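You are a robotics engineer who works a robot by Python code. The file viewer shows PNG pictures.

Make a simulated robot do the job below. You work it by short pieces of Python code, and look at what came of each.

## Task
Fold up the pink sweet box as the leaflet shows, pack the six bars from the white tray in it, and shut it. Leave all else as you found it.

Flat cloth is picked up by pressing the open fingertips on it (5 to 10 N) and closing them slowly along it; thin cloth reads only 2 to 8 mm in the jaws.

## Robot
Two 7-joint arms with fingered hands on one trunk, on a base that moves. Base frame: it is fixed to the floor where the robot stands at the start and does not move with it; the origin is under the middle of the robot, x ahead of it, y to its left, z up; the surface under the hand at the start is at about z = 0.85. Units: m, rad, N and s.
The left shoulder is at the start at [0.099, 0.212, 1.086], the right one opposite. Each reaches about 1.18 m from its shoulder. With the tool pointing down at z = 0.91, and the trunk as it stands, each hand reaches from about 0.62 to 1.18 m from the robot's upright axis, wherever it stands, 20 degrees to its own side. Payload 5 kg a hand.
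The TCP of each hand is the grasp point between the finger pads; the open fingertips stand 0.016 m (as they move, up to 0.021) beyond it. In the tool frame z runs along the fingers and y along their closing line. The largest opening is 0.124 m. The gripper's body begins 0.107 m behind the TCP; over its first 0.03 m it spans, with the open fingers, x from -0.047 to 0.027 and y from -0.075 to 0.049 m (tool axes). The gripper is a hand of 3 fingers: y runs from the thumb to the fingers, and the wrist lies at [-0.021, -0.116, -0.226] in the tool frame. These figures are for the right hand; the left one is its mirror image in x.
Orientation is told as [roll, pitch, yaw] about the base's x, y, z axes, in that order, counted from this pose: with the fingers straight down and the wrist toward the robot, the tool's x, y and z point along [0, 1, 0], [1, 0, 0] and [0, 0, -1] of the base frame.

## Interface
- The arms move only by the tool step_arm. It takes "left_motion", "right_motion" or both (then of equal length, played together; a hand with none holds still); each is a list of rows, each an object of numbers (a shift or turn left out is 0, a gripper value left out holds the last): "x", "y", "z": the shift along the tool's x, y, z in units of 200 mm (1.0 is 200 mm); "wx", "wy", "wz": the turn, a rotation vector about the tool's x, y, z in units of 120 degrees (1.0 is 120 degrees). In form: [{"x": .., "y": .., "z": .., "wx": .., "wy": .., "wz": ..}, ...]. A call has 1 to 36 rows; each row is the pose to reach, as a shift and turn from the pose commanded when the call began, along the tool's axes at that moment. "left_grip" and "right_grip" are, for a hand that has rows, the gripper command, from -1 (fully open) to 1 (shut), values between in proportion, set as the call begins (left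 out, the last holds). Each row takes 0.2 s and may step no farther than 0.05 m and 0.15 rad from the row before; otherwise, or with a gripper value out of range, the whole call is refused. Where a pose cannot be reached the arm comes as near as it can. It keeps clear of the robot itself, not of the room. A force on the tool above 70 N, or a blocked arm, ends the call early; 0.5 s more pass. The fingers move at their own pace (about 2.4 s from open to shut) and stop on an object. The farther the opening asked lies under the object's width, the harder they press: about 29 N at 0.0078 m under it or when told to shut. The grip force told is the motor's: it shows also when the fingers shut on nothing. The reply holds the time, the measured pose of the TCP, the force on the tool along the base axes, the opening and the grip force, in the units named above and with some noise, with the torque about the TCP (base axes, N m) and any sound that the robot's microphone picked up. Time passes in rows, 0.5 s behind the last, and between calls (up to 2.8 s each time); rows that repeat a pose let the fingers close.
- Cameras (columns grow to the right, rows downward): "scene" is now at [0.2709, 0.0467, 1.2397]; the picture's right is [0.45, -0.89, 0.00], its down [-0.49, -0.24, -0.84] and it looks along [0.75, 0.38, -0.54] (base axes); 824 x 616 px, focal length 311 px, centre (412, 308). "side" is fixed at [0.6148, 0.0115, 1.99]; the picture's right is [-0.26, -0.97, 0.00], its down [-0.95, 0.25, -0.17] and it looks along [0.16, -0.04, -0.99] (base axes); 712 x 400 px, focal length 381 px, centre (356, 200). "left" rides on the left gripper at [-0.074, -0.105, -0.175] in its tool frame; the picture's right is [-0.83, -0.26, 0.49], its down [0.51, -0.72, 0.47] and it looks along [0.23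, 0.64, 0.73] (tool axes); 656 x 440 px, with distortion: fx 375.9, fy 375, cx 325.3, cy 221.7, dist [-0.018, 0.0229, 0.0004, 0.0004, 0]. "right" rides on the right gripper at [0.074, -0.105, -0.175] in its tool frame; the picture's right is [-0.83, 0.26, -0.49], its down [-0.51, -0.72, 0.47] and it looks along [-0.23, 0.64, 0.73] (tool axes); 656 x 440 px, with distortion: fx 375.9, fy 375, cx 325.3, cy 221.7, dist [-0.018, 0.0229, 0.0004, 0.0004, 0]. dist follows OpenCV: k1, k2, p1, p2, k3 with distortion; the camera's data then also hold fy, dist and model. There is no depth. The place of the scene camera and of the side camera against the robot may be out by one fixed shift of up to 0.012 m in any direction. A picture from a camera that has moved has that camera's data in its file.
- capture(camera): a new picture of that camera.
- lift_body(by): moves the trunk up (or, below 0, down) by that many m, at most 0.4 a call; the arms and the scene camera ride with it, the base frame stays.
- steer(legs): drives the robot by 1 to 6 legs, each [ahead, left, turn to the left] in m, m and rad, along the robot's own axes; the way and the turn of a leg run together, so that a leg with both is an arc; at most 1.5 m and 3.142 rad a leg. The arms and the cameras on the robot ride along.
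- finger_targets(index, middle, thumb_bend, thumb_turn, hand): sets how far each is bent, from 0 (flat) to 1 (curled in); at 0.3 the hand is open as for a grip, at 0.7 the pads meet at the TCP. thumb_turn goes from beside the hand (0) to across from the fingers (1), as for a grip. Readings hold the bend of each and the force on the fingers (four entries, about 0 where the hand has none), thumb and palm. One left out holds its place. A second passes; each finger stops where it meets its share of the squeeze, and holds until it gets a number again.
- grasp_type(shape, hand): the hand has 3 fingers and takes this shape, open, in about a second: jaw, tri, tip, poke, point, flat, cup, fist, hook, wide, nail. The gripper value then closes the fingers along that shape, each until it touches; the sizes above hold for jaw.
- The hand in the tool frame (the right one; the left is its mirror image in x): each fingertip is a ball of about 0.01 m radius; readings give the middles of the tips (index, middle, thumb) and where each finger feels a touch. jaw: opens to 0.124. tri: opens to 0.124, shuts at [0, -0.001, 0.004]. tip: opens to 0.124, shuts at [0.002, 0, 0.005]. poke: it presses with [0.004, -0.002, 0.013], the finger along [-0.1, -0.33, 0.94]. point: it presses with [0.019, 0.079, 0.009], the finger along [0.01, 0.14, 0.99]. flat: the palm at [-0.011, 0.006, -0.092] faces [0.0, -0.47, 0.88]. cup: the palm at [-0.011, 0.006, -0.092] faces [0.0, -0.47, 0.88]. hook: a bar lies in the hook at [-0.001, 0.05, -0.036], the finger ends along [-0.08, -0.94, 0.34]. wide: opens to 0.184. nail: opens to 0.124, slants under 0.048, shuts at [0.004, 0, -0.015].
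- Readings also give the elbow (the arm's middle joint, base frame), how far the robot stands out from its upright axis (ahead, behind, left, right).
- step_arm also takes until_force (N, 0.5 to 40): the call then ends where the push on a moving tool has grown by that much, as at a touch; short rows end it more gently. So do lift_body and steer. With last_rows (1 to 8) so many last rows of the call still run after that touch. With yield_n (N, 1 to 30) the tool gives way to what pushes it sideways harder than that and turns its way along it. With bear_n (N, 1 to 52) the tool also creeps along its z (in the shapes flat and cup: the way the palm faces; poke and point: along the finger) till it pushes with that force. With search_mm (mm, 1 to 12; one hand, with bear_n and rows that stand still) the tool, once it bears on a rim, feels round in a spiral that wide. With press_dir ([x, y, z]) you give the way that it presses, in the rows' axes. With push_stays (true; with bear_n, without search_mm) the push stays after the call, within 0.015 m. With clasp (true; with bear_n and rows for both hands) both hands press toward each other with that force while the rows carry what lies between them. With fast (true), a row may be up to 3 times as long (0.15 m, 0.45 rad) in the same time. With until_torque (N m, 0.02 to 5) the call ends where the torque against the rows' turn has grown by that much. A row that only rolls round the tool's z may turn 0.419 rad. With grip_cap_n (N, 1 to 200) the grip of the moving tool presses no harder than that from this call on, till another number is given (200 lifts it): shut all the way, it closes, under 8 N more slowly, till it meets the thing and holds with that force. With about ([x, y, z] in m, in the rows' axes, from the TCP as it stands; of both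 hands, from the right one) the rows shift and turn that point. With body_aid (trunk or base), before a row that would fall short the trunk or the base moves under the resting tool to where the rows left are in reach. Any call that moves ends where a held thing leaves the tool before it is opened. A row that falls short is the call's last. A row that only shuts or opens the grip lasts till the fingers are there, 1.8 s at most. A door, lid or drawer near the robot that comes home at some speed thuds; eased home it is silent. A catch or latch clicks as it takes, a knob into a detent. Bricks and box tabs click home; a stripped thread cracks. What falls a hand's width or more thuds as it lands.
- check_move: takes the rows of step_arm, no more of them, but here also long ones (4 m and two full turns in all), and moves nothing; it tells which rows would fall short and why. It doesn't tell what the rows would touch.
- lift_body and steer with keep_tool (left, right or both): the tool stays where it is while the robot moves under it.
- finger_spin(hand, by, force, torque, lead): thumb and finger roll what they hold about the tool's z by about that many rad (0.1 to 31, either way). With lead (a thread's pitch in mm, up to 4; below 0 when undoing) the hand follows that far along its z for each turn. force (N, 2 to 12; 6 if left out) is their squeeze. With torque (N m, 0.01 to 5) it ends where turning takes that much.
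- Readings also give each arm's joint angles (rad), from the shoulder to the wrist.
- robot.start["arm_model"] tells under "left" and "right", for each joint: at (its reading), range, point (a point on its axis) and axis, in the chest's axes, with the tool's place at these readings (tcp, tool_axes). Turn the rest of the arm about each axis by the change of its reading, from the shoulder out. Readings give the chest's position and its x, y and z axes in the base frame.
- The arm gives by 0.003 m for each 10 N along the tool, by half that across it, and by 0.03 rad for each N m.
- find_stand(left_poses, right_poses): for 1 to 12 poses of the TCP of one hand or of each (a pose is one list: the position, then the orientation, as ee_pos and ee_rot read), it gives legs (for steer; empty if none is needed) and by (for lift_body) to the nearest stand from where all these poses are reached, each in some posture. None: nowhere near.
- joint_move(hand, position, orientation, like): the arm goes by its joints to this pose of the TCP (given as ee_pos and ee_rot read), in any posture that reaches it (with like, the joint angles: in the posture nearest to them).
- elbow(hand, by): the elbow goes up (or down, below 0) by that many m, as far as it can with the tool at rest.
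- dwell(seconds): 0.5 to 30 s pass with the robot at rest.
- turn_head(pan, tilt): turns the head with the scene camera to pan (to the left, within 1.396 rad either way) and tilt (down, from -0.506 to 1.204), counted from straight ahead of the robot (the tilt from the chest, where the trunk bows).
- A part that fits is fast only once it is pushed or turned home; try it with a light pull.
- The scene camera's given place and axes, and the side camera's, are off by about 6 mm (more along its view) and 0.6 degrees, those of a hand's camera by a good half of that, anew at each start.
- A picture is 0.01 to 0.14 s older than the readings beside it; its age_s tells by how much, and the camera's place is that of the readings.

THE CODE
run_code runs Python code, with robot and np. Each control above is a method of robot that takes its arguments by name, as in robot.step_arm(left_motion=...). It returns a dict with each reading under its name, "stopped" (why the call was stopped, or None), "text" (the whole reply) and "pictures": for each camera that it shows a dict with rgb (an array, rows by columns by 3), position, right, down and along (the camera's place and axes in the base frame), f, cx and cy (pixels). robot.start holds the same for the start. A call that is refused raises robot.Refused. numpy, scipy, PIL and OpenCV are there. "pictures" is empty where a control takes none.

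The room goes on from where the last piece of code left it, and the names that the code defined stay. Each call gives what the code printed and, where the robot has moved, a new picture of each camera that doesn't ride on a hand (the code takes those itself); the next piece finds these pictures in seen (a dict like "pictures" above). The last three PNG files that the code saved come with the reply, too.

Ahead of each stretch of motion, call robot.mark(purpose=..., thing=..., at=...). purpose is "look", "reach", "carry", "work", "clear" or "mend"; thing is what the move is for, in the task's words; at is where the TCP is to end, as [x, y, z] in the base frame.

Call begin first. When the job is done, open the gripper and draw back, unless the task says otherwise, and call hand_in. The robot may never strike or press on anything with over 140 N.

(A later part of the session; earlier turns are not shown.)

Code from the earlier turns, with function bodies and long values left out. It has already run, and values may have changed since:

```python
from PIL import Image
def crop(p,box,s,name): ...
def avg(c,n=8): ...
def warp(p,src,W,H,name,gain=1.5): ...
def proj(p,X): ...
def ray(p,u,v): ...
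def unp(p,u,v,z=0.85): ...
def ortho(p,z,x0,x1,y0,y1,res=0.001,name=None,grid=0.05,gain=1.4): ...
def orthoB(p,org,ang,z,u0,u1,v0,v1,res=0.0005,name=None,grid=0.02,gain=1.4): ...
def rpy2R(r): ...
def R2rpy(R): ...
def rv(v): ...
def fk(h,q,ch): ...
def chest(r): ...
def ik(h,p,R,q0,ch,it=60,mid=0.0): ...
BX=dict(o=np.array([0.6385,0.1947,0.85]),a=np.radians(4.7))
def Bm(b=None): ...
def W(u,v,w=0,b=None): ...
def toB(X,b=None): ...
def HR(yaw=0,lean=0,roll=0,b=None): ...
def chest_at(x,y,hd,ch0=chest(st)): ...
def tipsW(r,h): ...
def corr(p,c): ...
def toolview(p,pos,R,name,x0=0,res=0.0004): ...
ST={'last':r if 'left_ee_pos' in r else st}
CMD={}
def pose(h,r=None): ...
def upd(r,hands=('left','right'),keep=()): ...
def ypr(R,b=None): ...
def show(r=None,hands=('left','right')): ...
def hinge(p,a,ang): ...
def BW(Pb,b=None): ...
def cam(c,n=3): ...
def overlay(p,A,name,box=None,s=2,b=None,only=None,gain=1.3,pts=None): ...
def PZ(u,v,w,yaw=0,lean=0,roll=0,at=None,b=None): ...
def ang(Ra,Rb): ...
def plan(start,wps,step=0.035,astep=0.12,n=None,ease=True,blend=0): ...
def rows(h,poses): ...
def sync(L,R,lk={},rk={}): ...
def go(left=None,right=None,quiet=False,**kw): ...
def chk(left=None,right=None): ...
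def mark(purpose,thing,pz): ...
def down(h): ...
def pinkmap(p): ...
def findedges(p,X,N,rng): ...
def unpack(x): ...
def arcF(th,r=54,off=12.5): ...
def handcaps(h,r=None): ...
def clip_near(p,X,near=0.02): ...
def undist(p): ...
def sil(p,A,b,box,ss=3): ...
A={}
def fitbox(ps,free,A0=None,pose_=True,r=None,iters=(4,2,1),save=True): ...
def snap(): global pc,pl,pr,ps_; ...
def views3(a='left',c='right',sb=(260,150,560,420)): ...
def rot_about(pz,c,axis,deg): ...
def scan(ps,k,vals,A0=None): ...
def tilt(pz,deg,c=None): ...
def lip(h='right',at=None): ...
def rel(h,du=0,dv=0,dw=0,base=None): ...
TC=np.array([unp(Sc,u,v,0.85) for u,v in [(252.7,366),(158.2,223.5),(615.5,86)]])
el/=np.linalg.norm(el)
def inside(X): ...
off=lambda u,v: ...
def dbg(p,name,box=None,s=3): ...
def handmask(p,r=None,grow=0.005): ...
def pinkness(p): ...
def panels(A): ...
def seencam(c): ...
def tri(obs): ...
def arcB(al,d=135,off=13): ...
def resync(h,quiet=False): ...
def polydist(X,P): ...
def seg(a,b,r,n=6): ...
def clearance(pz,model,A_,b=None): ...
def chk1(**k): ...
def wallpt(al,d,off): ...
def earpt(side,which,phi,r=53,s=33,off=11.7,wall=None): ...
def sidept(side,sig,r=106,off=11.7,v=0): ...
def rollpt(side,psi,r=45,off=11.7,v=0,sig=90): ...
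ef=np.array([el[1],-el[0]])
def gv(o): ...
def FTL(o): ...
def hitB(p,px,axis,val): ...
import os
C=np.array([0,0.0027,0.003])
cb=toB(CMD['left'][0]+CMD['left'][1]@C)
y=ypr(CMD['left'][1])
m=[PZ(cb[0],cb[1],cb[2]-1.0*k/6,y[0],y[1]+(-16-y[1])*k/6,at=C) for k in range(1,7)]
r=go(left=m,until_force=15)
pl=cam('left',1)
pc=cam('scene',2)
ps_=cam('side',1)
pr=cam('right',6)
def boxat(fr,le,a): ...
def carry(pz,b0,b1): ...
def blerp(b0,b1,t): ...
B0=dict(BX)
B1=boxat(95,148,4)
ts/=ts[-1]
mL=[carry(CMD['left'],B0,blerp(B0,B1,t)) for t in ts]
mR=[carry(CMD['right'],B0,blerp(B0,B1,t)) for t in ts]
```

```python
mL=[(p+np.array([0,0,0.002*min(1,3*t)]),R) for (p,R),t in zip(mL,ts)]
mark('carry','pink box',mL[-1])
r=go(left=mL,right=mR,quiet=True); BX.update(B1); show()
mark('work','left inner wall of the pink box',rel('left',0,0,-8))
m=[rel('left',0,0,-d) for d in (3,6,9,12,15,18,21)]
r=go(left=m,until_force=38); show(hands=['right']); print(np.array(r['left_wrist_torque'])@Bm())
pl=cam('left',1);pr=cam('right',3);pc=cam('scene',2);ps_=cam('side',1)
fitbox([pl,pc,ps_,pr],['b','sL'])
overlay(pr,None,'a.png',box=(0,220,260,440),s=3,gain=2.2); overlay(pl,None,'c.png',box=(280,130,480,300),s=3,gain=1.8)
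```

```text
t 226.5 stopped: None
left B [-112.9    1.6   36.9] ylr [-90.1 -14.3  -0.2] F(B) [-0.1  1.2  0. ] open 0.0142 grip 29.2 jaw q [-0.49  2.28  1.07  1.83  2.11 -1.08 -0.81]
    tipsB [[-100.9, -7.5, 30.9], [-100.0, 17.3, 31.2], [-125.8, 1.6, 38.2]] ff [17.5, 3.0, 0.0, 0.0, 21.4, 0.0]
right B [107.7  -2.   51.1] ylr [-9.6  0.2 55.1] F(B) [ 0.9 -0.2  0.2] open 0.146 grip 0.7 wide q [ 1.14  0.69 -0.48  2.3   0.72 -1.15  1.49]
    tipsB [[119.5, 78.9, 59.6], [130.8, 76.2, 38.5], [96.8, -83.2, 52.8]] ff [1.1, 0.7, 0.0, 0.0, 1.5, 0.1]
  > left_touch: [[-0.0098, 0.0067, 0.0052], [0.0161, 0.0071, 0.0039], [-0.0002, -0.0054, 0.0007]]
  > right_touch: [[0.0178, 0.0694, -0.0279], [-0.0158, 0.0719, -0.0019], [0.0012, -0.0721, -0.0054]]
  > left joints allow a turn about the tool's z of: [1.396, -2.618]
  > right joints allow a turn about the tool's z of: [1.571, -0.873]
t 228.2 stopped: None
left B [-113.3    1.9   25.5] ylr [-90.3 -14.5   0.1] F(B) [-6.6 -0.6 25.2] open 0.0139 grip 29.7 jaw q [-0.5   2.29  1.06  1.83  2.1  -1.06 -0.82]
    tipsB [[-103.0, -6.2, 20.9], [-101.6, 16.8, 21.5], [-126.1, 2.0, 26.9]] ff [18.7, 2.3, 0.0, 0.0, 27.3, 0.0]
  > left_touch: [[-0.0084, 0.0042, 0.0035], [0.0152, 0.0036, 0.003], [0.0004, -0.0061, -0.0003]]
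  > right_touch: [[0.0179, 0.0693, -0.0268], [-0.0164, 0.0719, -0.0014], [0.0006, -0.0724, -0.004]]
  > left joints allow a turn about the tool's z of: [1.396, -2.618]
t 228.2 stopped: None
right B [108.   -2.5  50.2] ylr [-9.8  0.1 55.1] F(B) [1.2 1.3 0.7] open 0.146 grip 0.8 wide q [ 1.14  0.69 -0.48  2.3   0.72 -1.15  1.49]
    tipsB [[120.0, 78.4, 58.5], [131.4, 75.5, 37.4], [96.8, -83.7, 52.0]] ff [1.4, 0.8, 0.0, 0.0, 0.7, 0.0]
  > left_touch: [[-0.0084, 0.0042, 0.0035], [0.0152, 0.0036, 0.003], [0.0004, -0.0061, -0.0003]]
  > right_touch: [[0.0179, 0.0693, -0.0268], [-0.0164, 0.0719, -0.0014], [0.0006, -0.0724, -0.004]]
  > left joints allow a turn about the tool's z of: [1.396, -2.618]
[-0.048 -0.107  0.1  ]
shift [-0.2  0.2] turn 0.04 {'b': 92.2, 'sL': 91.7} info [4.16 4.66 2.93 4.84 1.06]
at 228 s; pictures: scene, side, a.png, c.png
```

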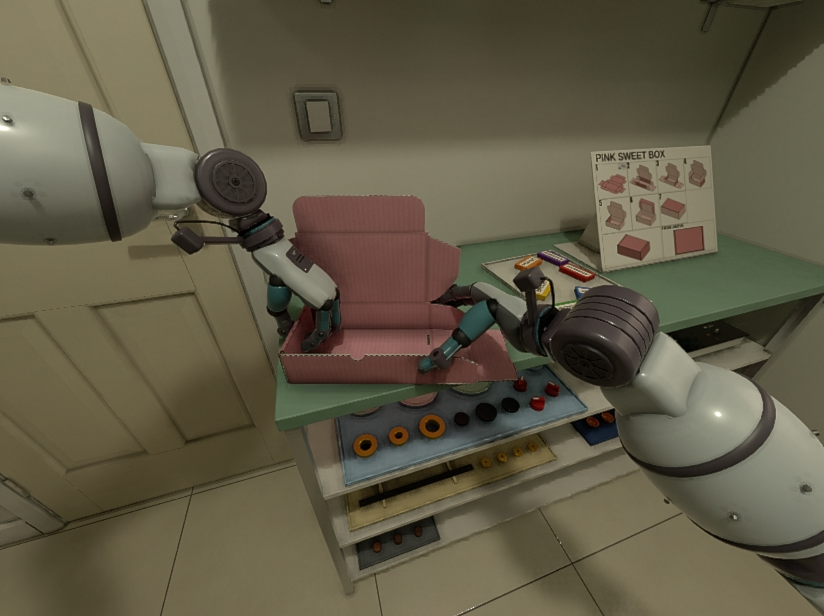

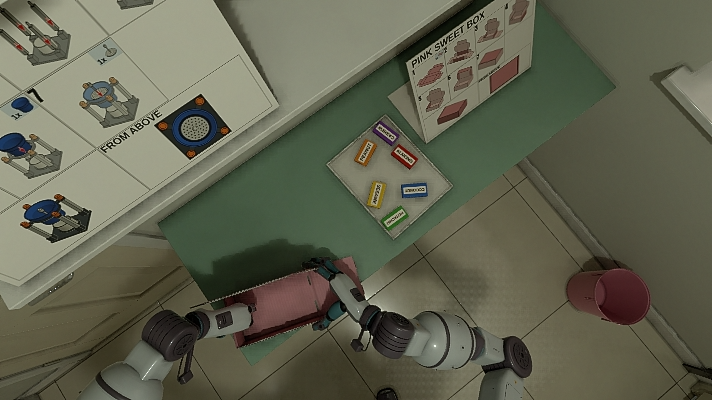

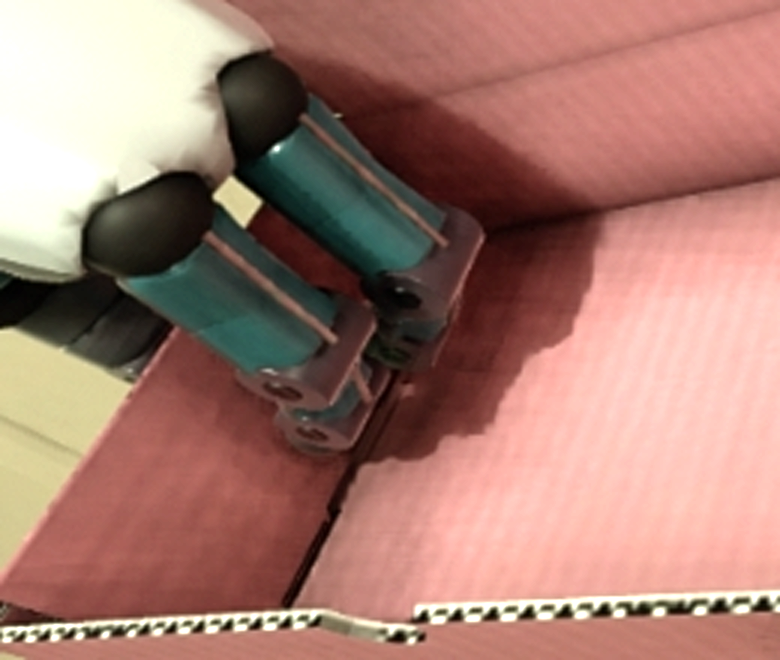

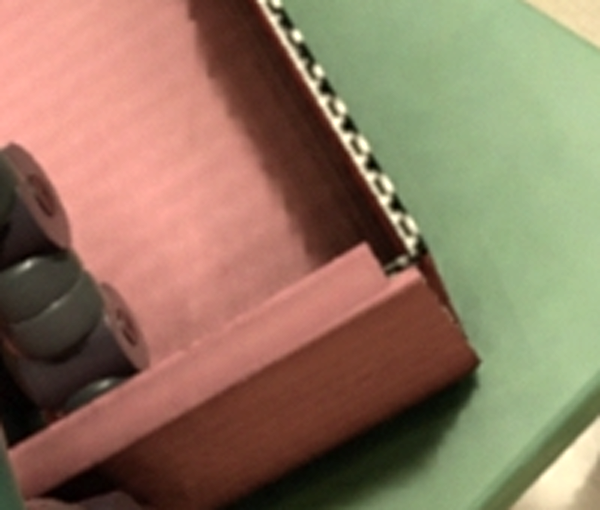

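```python
print([k for k in r.keys() if not k.startswith(('left_','right_'))]); print(r['text'][:200])
pr=cam('right',8); pl=cam('left',8); pc=cam('scene',8)
overlay(pr,None,'a.png',box=(80,350,140,430),s=10,gain=2.8); overlay(pl,None,'c.png',box=(385,195,450,260),s=12,gain=2.0); overlay(pc,None,'b.png',box=(270,335,310,390),s=14,gain=2.0)
a=[np.array(Image.open(f))[:770] for f in ('a.png','c.png','b.png')]; Image.fromarray(np.hstack(a)).save('a.png'); os.remove('b.png'); os.remove('c.png')
```

```text
['stopped', 'text', 'clock', "left joints allow a turn about the tool's z of", 'trunk travel left (down, up)', 'robot x, y, heading', 'stands out', 'chest position', 'chest axes', 'head pan, tilt', 'pictures']
clock: 228.2
left_ee_pos: [0.5551, 0.377, 0.8791]
left_ee_rot: [0.002, 0.253, -1.506]
left_force: [-1.1, 6.5, 25.2]
left_wrist_torque: [-0.11, 0.04, 0.1]
left_opening: 0.0139
left_gripper_force: 29.7
at 228 s; pictures: a.png
```

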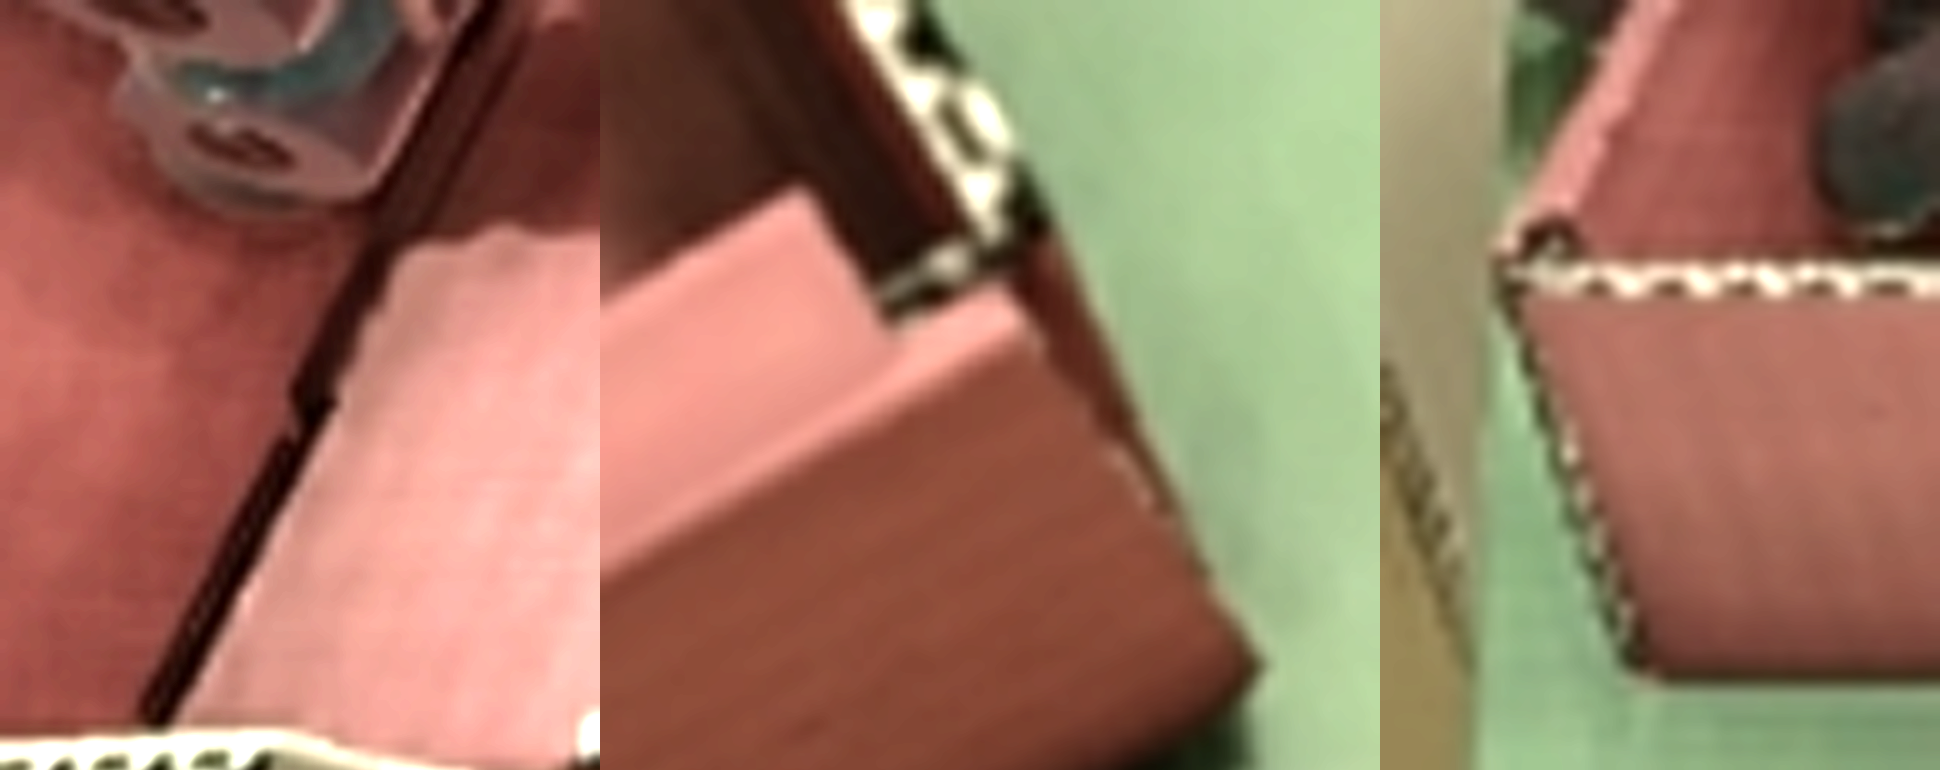

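```python
P0=PZ(150,0,37,0,0,68); P1=PZ(85,0,35,0,0,68)
m=plan(CMD['right'],[PZ(132,-1,48,-5,0,60),P0],step=0.016,astep=0.08)
print(chk1(right=m+plan(P0,[P1])))
mark('reach','right ears of the pink box',P0)
r=go(right=m)
m=[P0]+plan(P0,[PZ(140,0,37,0,0,68),P1],step=0.011)
mark('work','right ears of the pink box',P1)
r=go(right=m,right_grip=1-2*34/184); show(hands=['left']); print(r['right_fingertips'])
V=snap(); A.update(efR=135,ebR=135,f=88,b=90,iL=180,sL=90)
fitbox([pl,pc,ps_,pr],['b'])
overlay(pr,A,'a.png',s=1); overlay(pc,A,'b.png',box=(260,260,560,400),s=4)
```

```text
every row is in reach
t 230.4 stopped: None
right B [150.1  -1.2  37.4] ylr [-0.1 -0.  67.7] F(B) [0.3 0.2 0.4] open 0.1444 grip 0.1 wide q [ 1.01  0.81 -0.39  2.17  1.16 -0.76  1.19]
    tipsB [[148.9, 82.2, 47.2], [158.6, 81.4, 23.8], [154.0, -85.7, 39.4]] ff [0.0, 0.1, 0.0, 0.0, 0.5, 0.0]
  > left_touch: [[-0.0078, 0.0038, 0.0043], [0.0147, 0.0039, 0.003], [-0.0002, -0.006, 0.0001]]
  > right_touch: [-, -, [-0.0021, -0.0689, -0.0258]]
  > right joints allow a turn about the tool's z of: [2.094, -0.349]
t 232.8 stopped: stopped in row 9 (right hand): the held thing left the tool; the commanded pose is now the measured one
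right B [105.4   5.7  36.9] ylr [-4.3  0.5 68.2] F(B) [ 1.1 -1.5  0. ] open 0.1208 grip 11.7 wide q [ 1.02  0.69 -0.42  2.21  0.9  -0.83  1.35]
    tipsB [[99.2, 61.6, 41.9], [111.1, 64.0, 20.8], [98.5, -62.1, 35.9]] ff [1.7, 0.0, 0.0, 0.0, 0.6, 0.0]
  > left_touch: [[-0.0095, 0.0046, 0.0045], -, [-0.0003, -0.0072, 0.0012]]
  > right_touch: [[0.0129, 0.0644, 0.0151], -, [0.0014, -0.0581, 0.003]]
  > right joints allow a turn about the tool's z of: [1.92, -0.524]
  > stopped in row 9 (right hand): the held thing left the tool; the commanded pose is now the measured one
t 232.8 stopped: stopped in row 9 (right hand): the held thing left the tool; the commanded pose is now the measured one
left B [-115.7    3.2   26.6] ylr [-89.9 -14.8  -0.1] F(B) [-5.   0.9  6.1] open 0.0124 grip 28.9 jaw q [-0.49  2.28  1.06  1.83  2.1  -1.06 -0.81]
    tipsB [[-107.2, -4.3, 21.4], [-106.0, 18.1, 23.3], [-130.4, 2.0, 27.1]] ff [19.3, 0.3, 0.0, 0.1, 24.0, 0.0]
  > left_touch: [[-0.0095, 0.0046, 0.0045], -, [-0.0003, -0.0072, 0.0012]]
  > right_touch: [[0.0129, 0.0644, 0.0151], -, [0.0014, -0.0581, 0.003]]
  > right joints allow a turn about the tool's z of: [1.92, -0.524]
  > stopped in row 9 (right hand): the held thing left the tool; the commanded pose is now the measured one
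[[0.0081, 0.0553, 0.0079], [-0.0159, 0.0584, 0.0049], [0.0003, -0.0682, 0.0019]]
shift [-5.3 14.1] turn 6.84 {'b': 91.0} info [3.98 5.16 3.41 5.99]
at 234 s; pictures: scene, side, a.png, b.png
```

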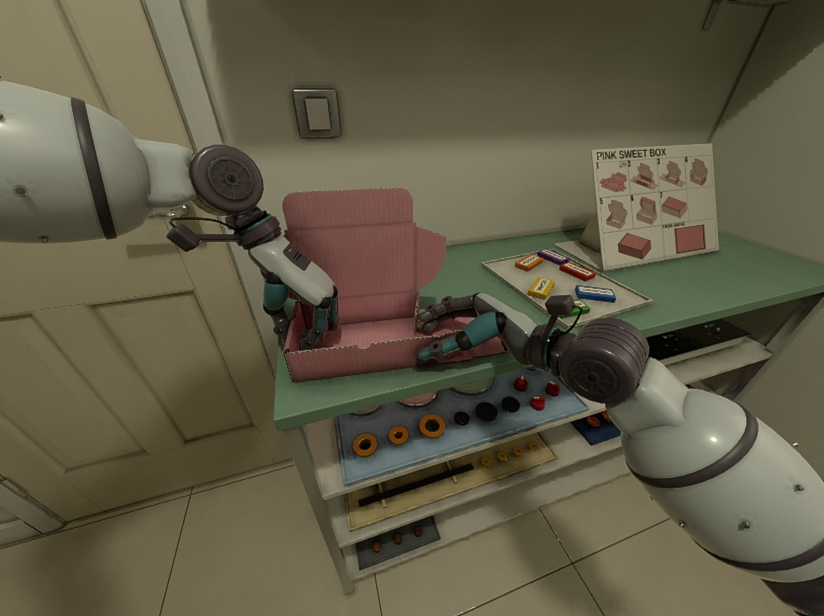

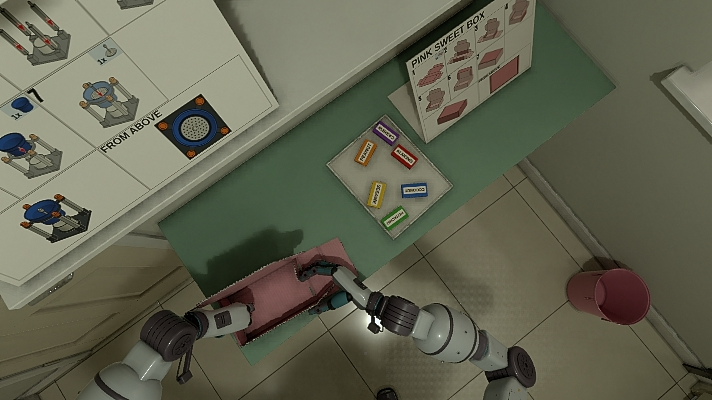

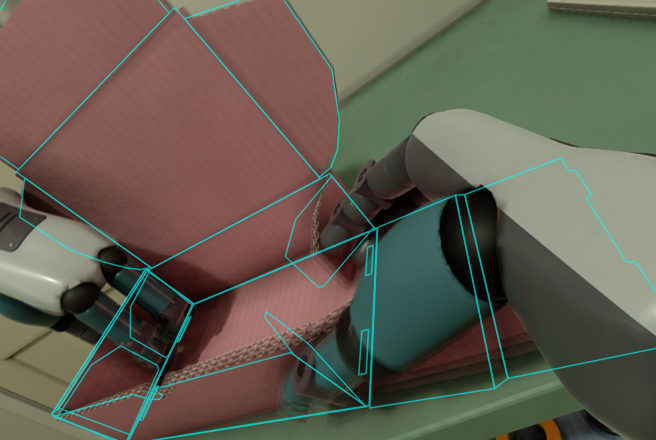

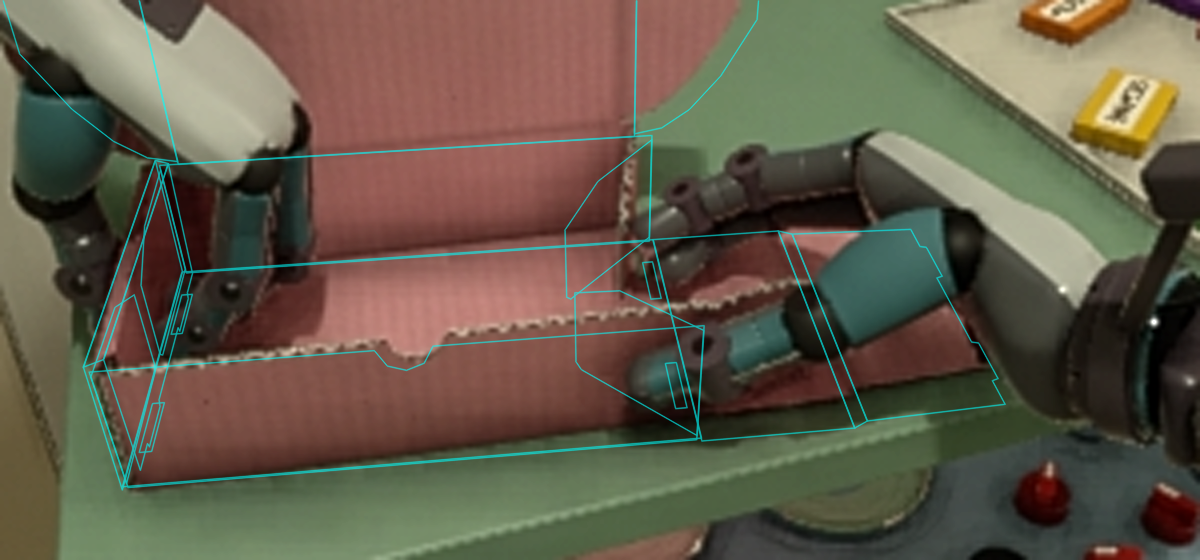

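```python
r=upd(robot.dwell(seconds=0.5),hands=()); 
pl=cam('left',1);pr=cam('right',1);pc=cam('scene',2);ps_=cam('side',2)
A.update(efR=12,ebR=92,f=89,b=90)
fitbox([pl,pc,ps_,pr],['b']); fitbox([pl,pc,ps_,pr],['b','efR'])
show(); print(r['right_fingertips'],np.degrees(BX['a']),inside(BX['o']))
overlay(pr,A,'a.png',s=1.0 if False else 1); overlay(pc,A,'b.png',box=(260,260,560,400),s=4)
```

```text
shift [-1.5 17.7] turn 9.89 {'b': 91.0} info [3.85 4.81 2.89 5.96]
shift [0.1 0.2] turn 0.3 {'b': 91.1, 'efR': 22.3} info [3.8  4.84 2.78 5.96 0.12]
t 234.2 stopped: None
left B [-108.3    2.5   27.2] ylr [-106.6  -14.6    0.1] F(B) [1.7 1.5 6. ] open 0.0117 grip 28.6 jaw q [-0.49  2.28  1.06  1.83  2.1  -1.06 -0.81]
    tipsB [[-100.7, -8.6, 22.0], [-94.6, 14.0, 24.0], [-124.4, 2.8, 28.6]] ff [26.8, 0.1, 0.0, 0.0, 24.9, 0.0]
right B [100.4 -60.   37.3] ylr [-20.    0.4  67.9] F(B) [-1.2 -2.8 -0.8] open 0.0425 grip 22.5 wide q [ 1.03  0.7  -0.43  2.2   0.94 -0.83  1.32]
    tipsB [[102.6, -37.0, 43.4], [112.9, -36.5, 21.2], [87.3, -86.3, 36.6]] ff [0.1, 0.0, 0.0, 0.1, 2.2, 0.1]
  > left_touch: [[-0.0109, 0.0062, 0.0048], -, [-0.0019, -0.0077, 0.0015]]
  > right_touch: [-, -, [0.0018, -0.0196, 0.0048]]
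[[0.0077, 0.0224, 0.0031], [-0.0165, 0.0262, 0.0027], [0.0008, -0.0292, 0.0033]] 21.067151399490697 [128.21  149.367]
at 235 s; pictures: scene, side, a.png, b.png
```

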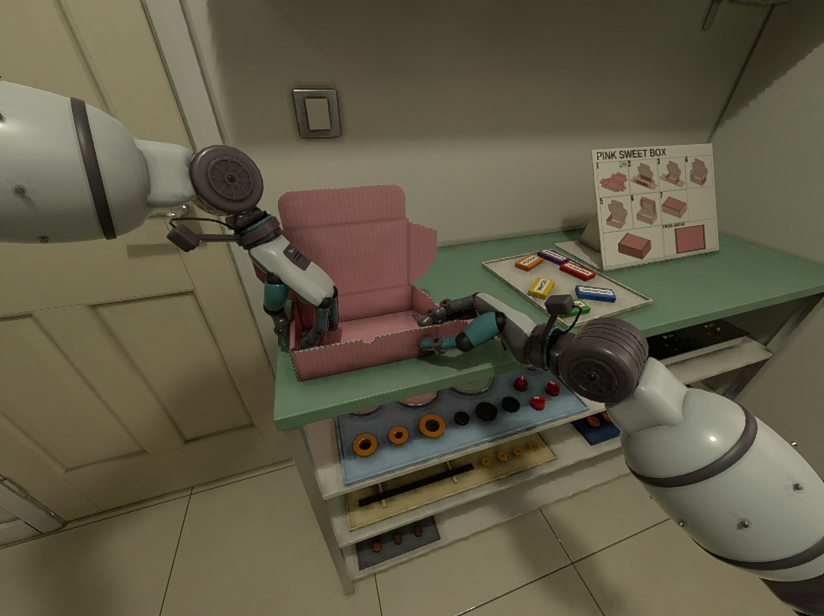

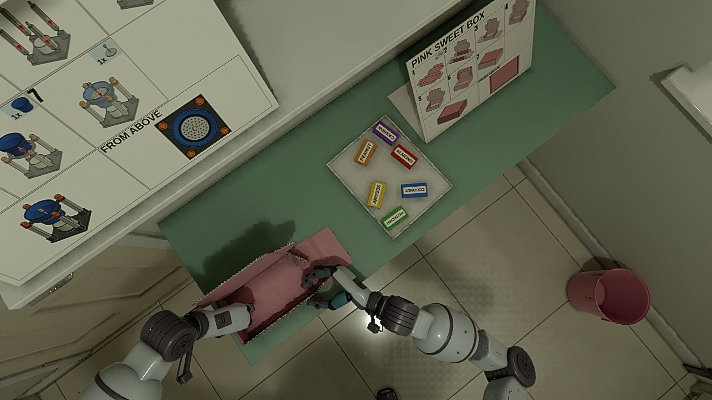

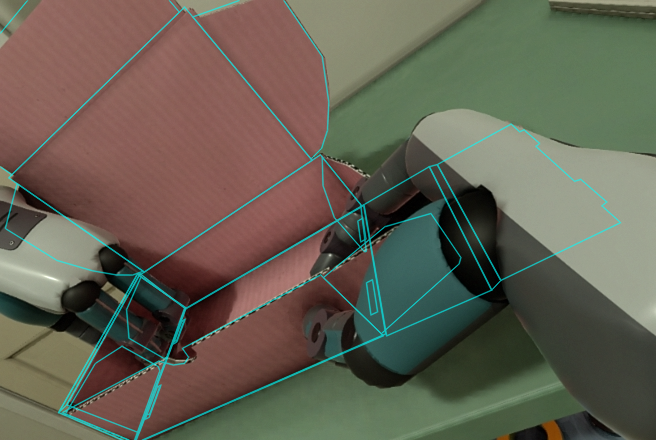

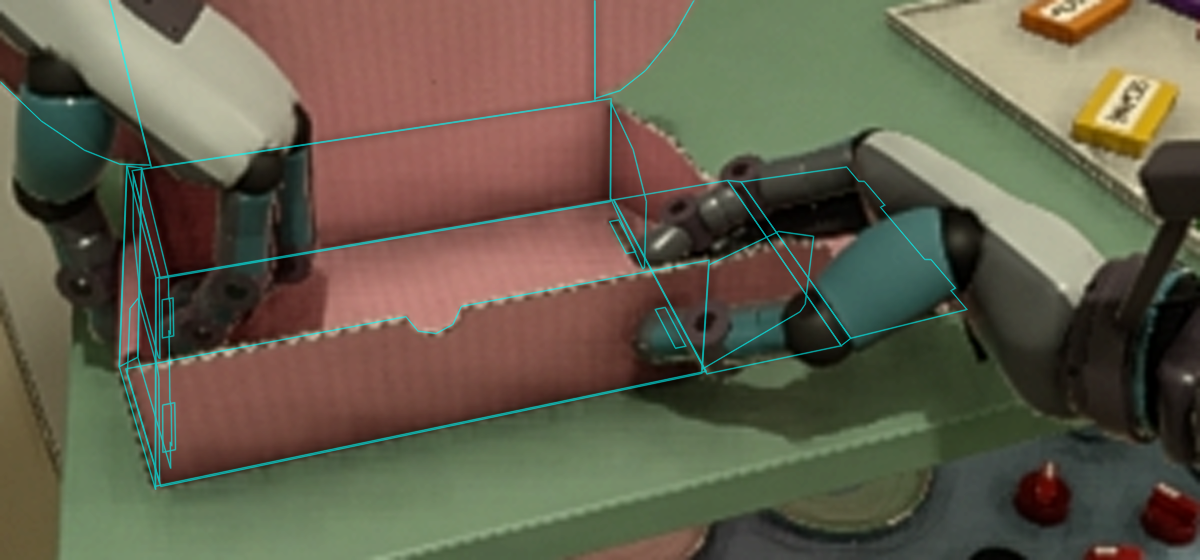

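```python
CMD['right']=pose('right')
piv=W(-112,0,0); B0=dict(BX)
sw=[rot_about(CMD['right'],piv,[0,0,1],-17*t) for t in (0.08,0.25,0.45,0.65,0.85,1.0)]
Q=rv([0,0,np.radians(-17)]); B1=dict(o=piv+Q@(B0['o']-piv),a=B0['a']-np.radians(17))
p,R=sw[-1]; up1=(p+np.array([0,0,0.07]),R)
m=sw+plan(sw[-1],[up1,PZ(60,-70,125,0,15,40,b=B1)],step=0.03,ease=False)
print(len(m),chk1(right=m+plan(m[-1],[PZ(-60,-70,120,20,35,10,b=B1),PZ(-109,-48,105,25,40,0,b=B1),PZ(-109,-48,75,25,40,0,b=B1)])))
mark('mend','pink box',m[-1])
r=go(right=m,quiet=True); BX.update(B1)
pl=cam('left',1);pr=cam('right',1);pc=cam('scene',2);ps_=cam('side',2)
A.update(efR=10,ebR=50,f=88,b=89)
fitbox([pl,pc,ps_,pr],['b']); fitbox([pl,pc,ps_,pr],['b'])
show(); print(r['right_fingertips'],np.degrees(BX['a']),inside(BX['o']))
overlay(pr,A,'a.png',s=1); overlay(pc,A,'b.png',box=(260,260,560,400),s=4)
```

```text
14 right hand would fall short: row 9 (row 9: joint 4 at its end (1 is at the shoulder); short by 0.017 m and 0.052 rad; another posture of the arm reaches the last pose; wi
shift [1.4 8.4] turn 2.65 {'b': 91.4} info [4.05 5.2  3.35 6.68]
shift [-0.1 -0. ] turn -0.05 {'b': 91.4} info [4.06 5.15 3.5  6.71]
t 237.2 stopped: None
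left B [-111.4    0.8   26. ] ylr [-92.6 -14.6  -0. ] F(B) [-0.3  0.7  6.6] open 0.0126 grip 29.2 jaw q [-0.49  2.28  1.06  1.83  2.1  -1.06 -0.81]
    tipsB [[-101.8, -7.9, 20.9], [-100.9, 15.2, 22.7], [-125.5, 2.2, 27.8]] ff [20.0, 1.3, 0.0, 0.0, 21.5, 0.0]
right B [ 97.3 -68.6  92.4] ylr [-22.4   0.2  68. ] F(B) [ 0.3 -0.6  0.2] open 0.0348 grip 0.0 wide q [ 0.95  0.52 -0.36  2.51  0.45 -1.22  1.69]
    tipsB [[100.6, -42.1, 98.1], [109.1, -43.4, 75.9], [84.2, -93.3, 91.1]] ff [0.1, 0.1, 0.1, 0.1, 0.0, 0.1]
  > left_touch: [[-0.0079, 0.005, 0.0041], [0.0135, 0.0031, 0.0035], [-0.0004, -0.0058, -0.0004]]
  > right hand out of reach, approached as far as the arm can: row 9 (row 9: joint 4 at its end (1 is at the shoulder); short by 0.017 m and 0.052 rad)
  > right joints allow a turn about the tool's z of: [0.0, -5.934]
[[0.0078, 0.0258, 0.0044], [-0.0159, 0.0278, 0.005], [-0.0002, -0.0278, 0.0029]] 6.6695095899119075 [103.123 147.828]
at 237 s; pictures: scene, side, a.png, b.png
```

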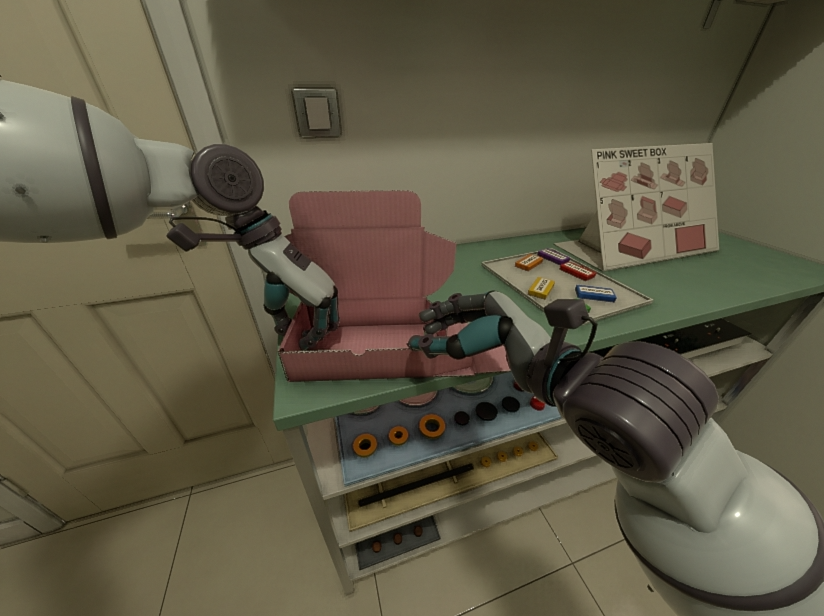

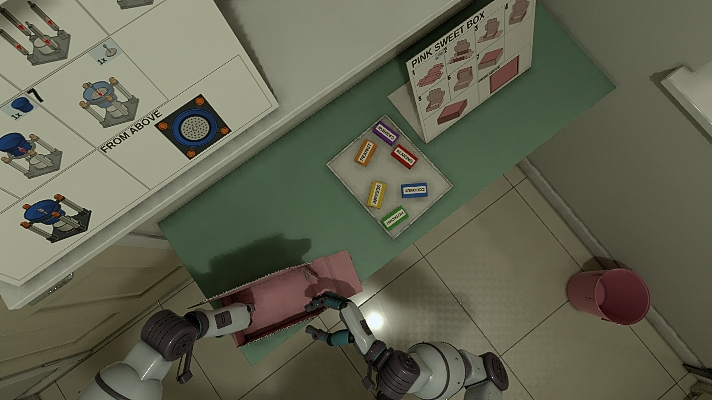

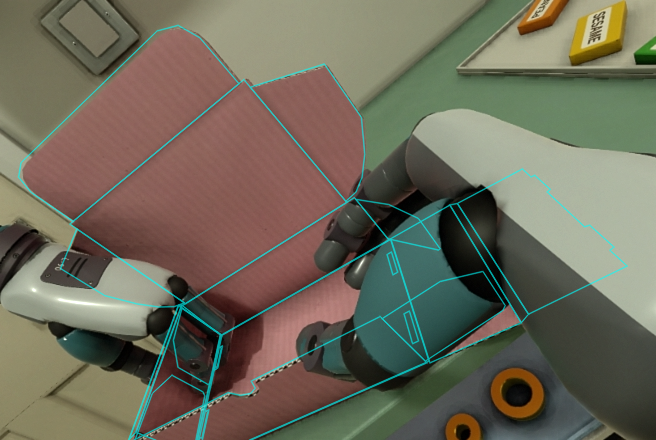

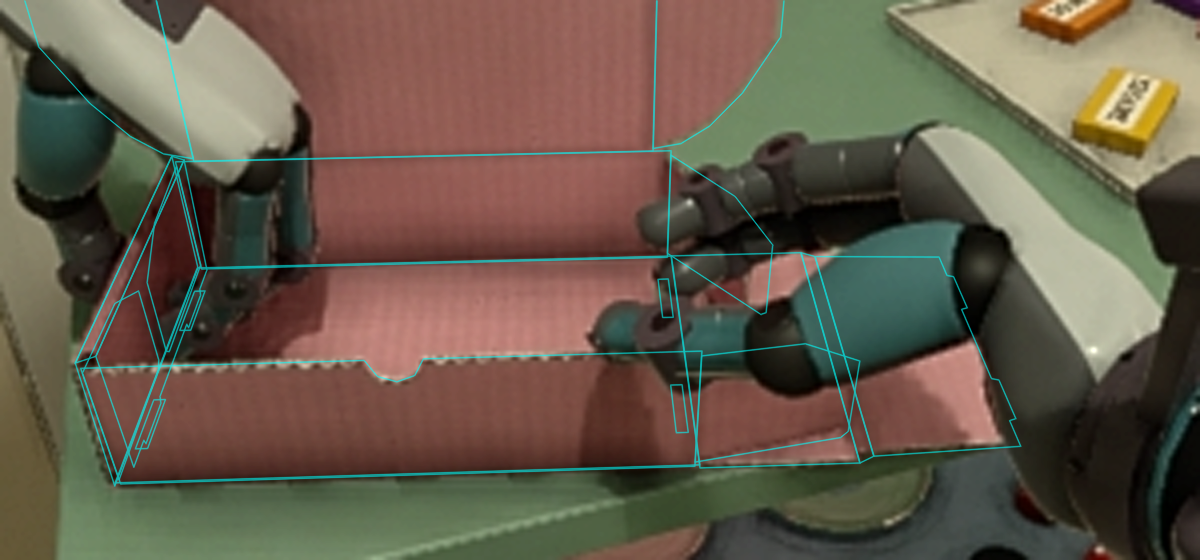

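```python
resync('right')
THC=np.array([0,-0.011,0.004])
for yaw,lean in ((25,40),(35,35),(45,35),(15,35)):
    wp=[PZ(70,-50,118,0,5,52),PZ(-30,-55,120,yaw*0.7,lean*0.7,20),PZ(-108.5,-52,100,yaw,lean,0,at=THC),PZ(-108.5,-52,65,yaw,lean,0,at=THC)]
    m=plan(CMD['right'],wp,step=0.035)
    p,R=wp[-1]
    Lc=np.array([a*(1-t)+b_*t for a,b_,rr in handcaps('left')[:10] for t in np.linspace(0,1,8)]); Lr=np.repeat([rr for a,b_,rr in handcaps('left')[:10]],8)
    Rp=[(np.array([0.01,0.042,-0.05]),0.012),(np.array([-0.016,0.042,-0.05]),0.012),(np.array([0.009,0.028,-0.015]),0.012),(np.array([0.012,0.045,-0.097]),0.016),(np.array([0.009,0.01,0.005]),0.01),(np.array([0.074,-0.105,-0.18]),0.025),(np.array([0.01,-0.01,-0.13]),0.03)]
    print(yaw,lean,len(m),chk1(right=m),[int(1000*((np.linalg.norm(Lc-(p+R@x),axis=1)-Lr).min()-rr)) for x,rr in Rp],toB(p+np.array([[0.008,0.01,0.005],[-0.016,0.01,0.005]])@R.T).round().tolist())
```

```text
right cmd [ 97.1 -70.   93.2] [-22.2   0.1  67.8] meas [ 97.3 -68.6  92.4] [-22.4   0.2  68. ] res 0.0009
25 40 16 every row is in reach [18, 0, 8, 37, 11, 169, 75] [[-123.0, -40.0, 78.0], [-101.0, -30.0, 78.0]]
35 35 16 every row is in reach [16, -3, 9, 29, 14, 167, 65] [[-125.0, -42.0, 76.0], [-106.0, -28.0, 76.0]]
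45 35 17 every row is in reach [19, -1, 13, 29, 17, 178, 59] [[-127.0, -45.0, 76.0], [-110.0, -28.0, 76.0]]
15 35 16 every row is in reach [11, -3, 2, 27, 8, 144, 57] [[-121.0, -37.0, 76.0], [-98.0, -31.0, 76.0]]
at 237 s; pictures: scene, side
```

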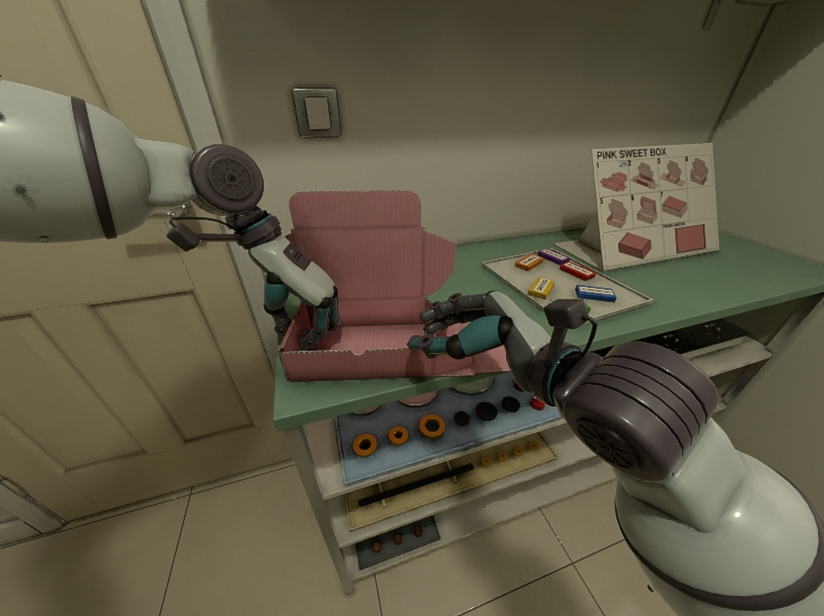

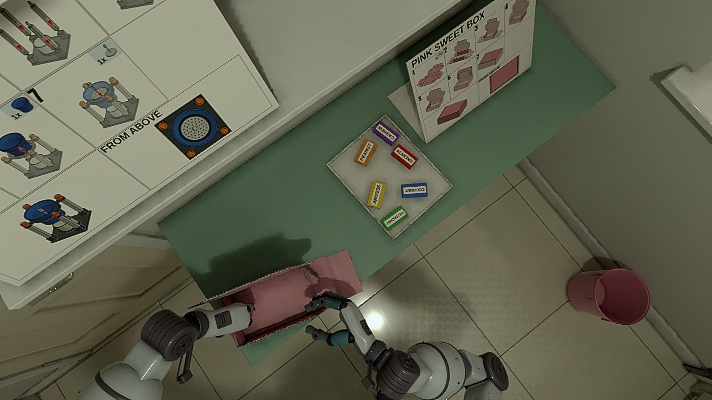

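```python
yaw,lean=30,44
wp=[PZ(70,-52,118,0,5,52),PZ(-25,-68,112,yaw*0.7,lean*0.75,20),PZ(-92,-74,94,yaw,lean,0,at=THC),PZ(-108.5,-57,84,yaw,lean,0,at=THC)]
m=plan(CMD['right'],wp,step=0.03,blend=1)
for P in (m[-4],m[-2],m[-1],PZ(-108.5,-57,74,yaw,lean,0,at=THC)):
    p,R=P; print([int(1000*((np.linalg.norm(Lc-(p+R@x),axis=1)-Lr).min()-rr)) for x,rr in Rp])
c=chk1(right=m); print(len(m),c)
if 'every row' in c:
    mark('reach','top of the left inner wall of the pink box',m[-1])
    r=go(right=m,left=[CMD['left']],right_grip=1,left_grip=1,grip_cap_n=15) if False else None
    rowsL=[{}]*len(m)
    r=robot.step_arm(left_motion=rowsL,right_motion=rows('right',m),right_grip=1,left_grip=1,grip_cap_n=15); ST['last']=r; CMD['right']=m[-1]
    show(); print(r['right_fingertips'])
    pl=cam('left',2);pr=cam('right',2);pc=cam('scene',2);ps_=cam('side',2)
    T=tipsW(r,'right')
    overlay(pl,A,'a.png',box=(200,60,560,330),s=3,pts=T,only=['pL','iL']); overlay(pr,A,'b.png',s=1,pts=T,only=['pL','iL','sL'])
```

```text
[37, 31, 18, 76, 24, 207, 109]
[31, 18, 23, 50, 24, 190, 91]
[25, 9, 17, 43, 18, 181, 82]
[25, 8, 17, 48, 17, 185, 85]
16 every row is in reach
t 240.9 stopped: None
left B [-111.3    0.8   25.7] ylr [-92.7 -14.7   0.1] F(B) [-0.4  0.8  4. ] open 0.0144 grip 15.1 jaw q [-0.49  2.28  1.06  1.83  2.1  -1.06 -0.81]
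    tipsB [[-103.1, -8.6, 20.6], [-96.9, 14.8, 20.7], [-126.5, -0.0, 26.5]] ff [10.3, 0.1, 0.1, 0.1, 10.6, 0.1]
right B [-109.6  -50.8   93.6] ylr [29.8 44.1  0.1] F(B) [-0.1  0.1  0.2] open 0.0 grip 14.8 wide q [ 1.49  0.32 -1.07  2.32 -0.03 -1.31  0.9 ]
    tipsB [[-122.3, -49.6, 93.5], [-97.6, -40.6, 92.3], [-108.4, -54.2, 86.9]] ff [0.0, 0.0, 0.1, 0.0, 0.0, 0.1]
  > left_touch: [[-0.0086, 0.0043, 0.0035], -, [-0.0009, -0.0072, 0.0012]]
  > left joints allow a turn about the tool's z of: [1.396, -1.047]
  > right joints allow a turn about the tool's z of: [1.571, -5.061]
[[0.0105, 0.0052, 0.0052], [-0.0155, 0.0012, 0.0029], [0.0007, -0.0072, 0.0023]]
at 241 s; pictures: scene, side, a.png, b.png
```

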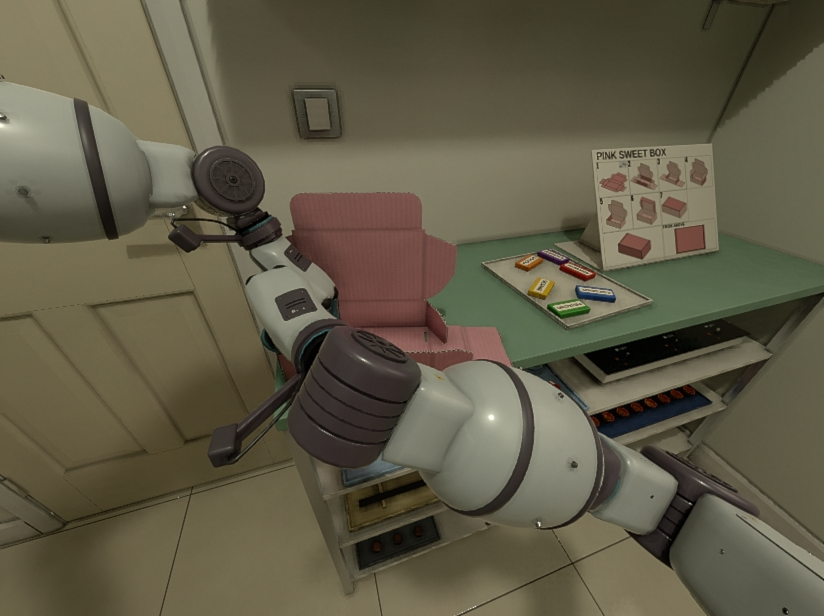

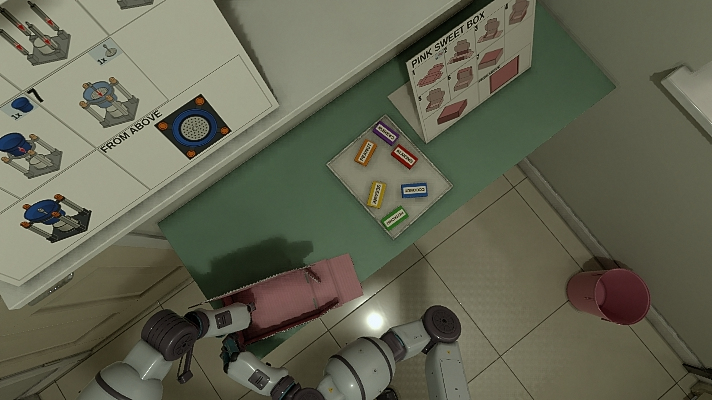

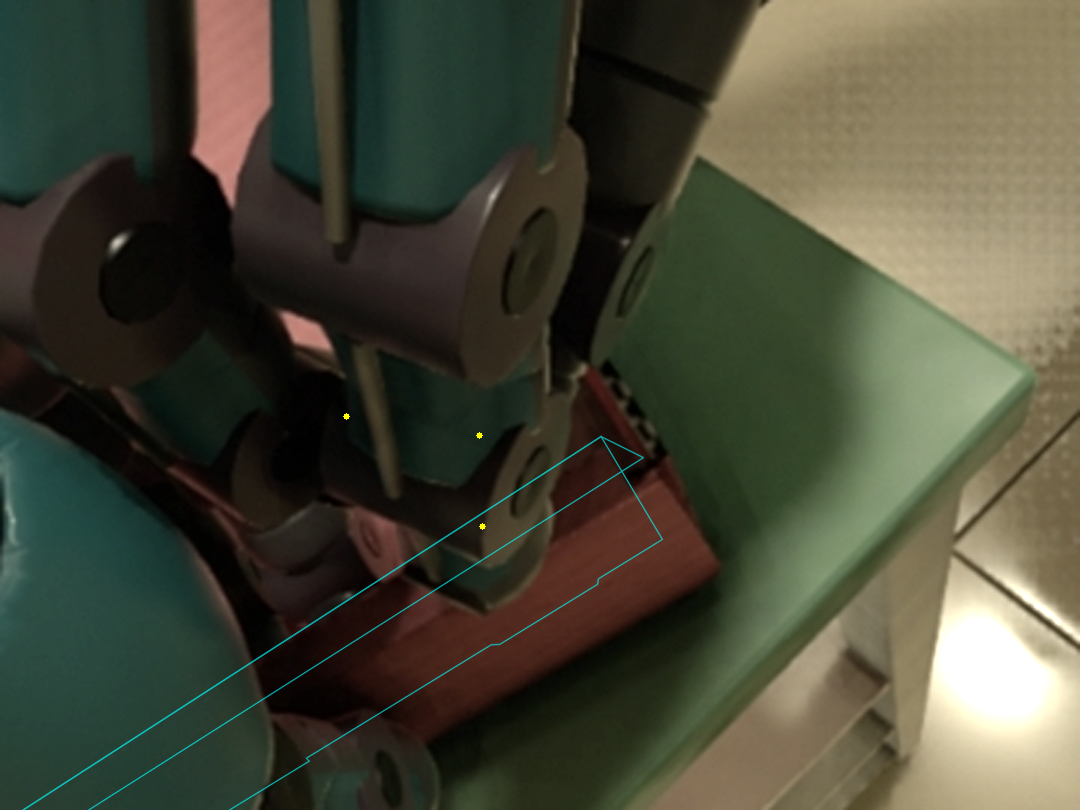

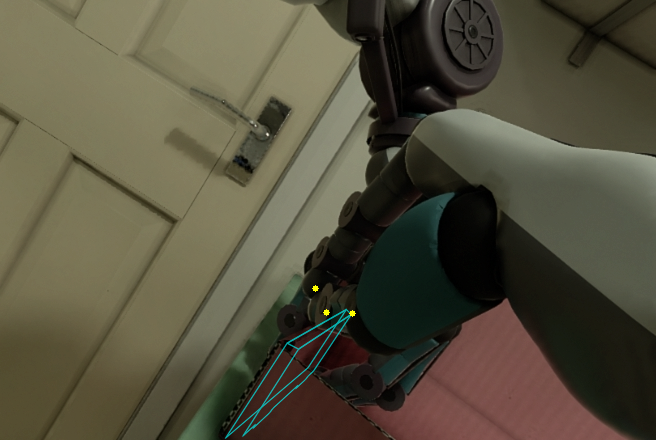

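```python
m=[rel('right',-2.5,0,-d) for d in (4,7,10,13,16,19,22,25,28)]
mark('work','top of the left inner wall of the pink box',m[4])
r=go(right=m,right_grip=1,grip_cap_n=200,until_force=34); show(hands=['left'])
pl=cam('left',2);pr=cam('right',2);pc=cam('scene',2);ps_=cam('side',2)
overlay(pl,None,'a.png',box=(250,120,500,330),s=3,gain=2)
```

```text
t 243.1 stopped: None
right B [-113.3  -54.5   74.1] ylr [29.7 44.5  0.3] F(B) [ 2.3 -3.3 19.4] open 0.0 grip 29.3 wide q [ 1.46  0.34 -1.09  2.31 -0.08 -1.27  0.92]
    tipsB [[-126.9, -53.5, 75.0], [-101.3, -43.2, 73.8], [-112.3, -54.0, 74.4]] ff [0.0, 0.0, 0.1, 0.0, 0.0, 0.1]
  > left_touch: [[-0.0084, 0.0045, 0.0041], -, [-0.0012, -0.0068, 0.0004]]
  > right joints allow a turn about the tool's z of: [1.571, -5.236]
t 243.1 stopped: None
left B [-111.3    0.3   25.5] ylr [-92.7 -14.8   0.2] F(B) [-0.7  3.2  2.5] open 0.0148 grip 14.4 jaw q [-0.49  2.28  1.06  1.83  2.1  -1.06 -0.81]
    tipsB [[-103.2, -8.1, 20.4], [-96.9, 14.3, 20.5], [-126.6, -0.5, 26.3]] ff [9.7, 0.0, 0.0, 0.0, 9.7, 0.1]
  > left_touch: [[-0.0084, 0.0045, 0.0041], -, [-0.0012, -0.0068, 0.0004]]
  > right joints allow a turn about the tool's z of: [1.571, -5.236]
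at 243 s; pictures: scene, side, a.png
```

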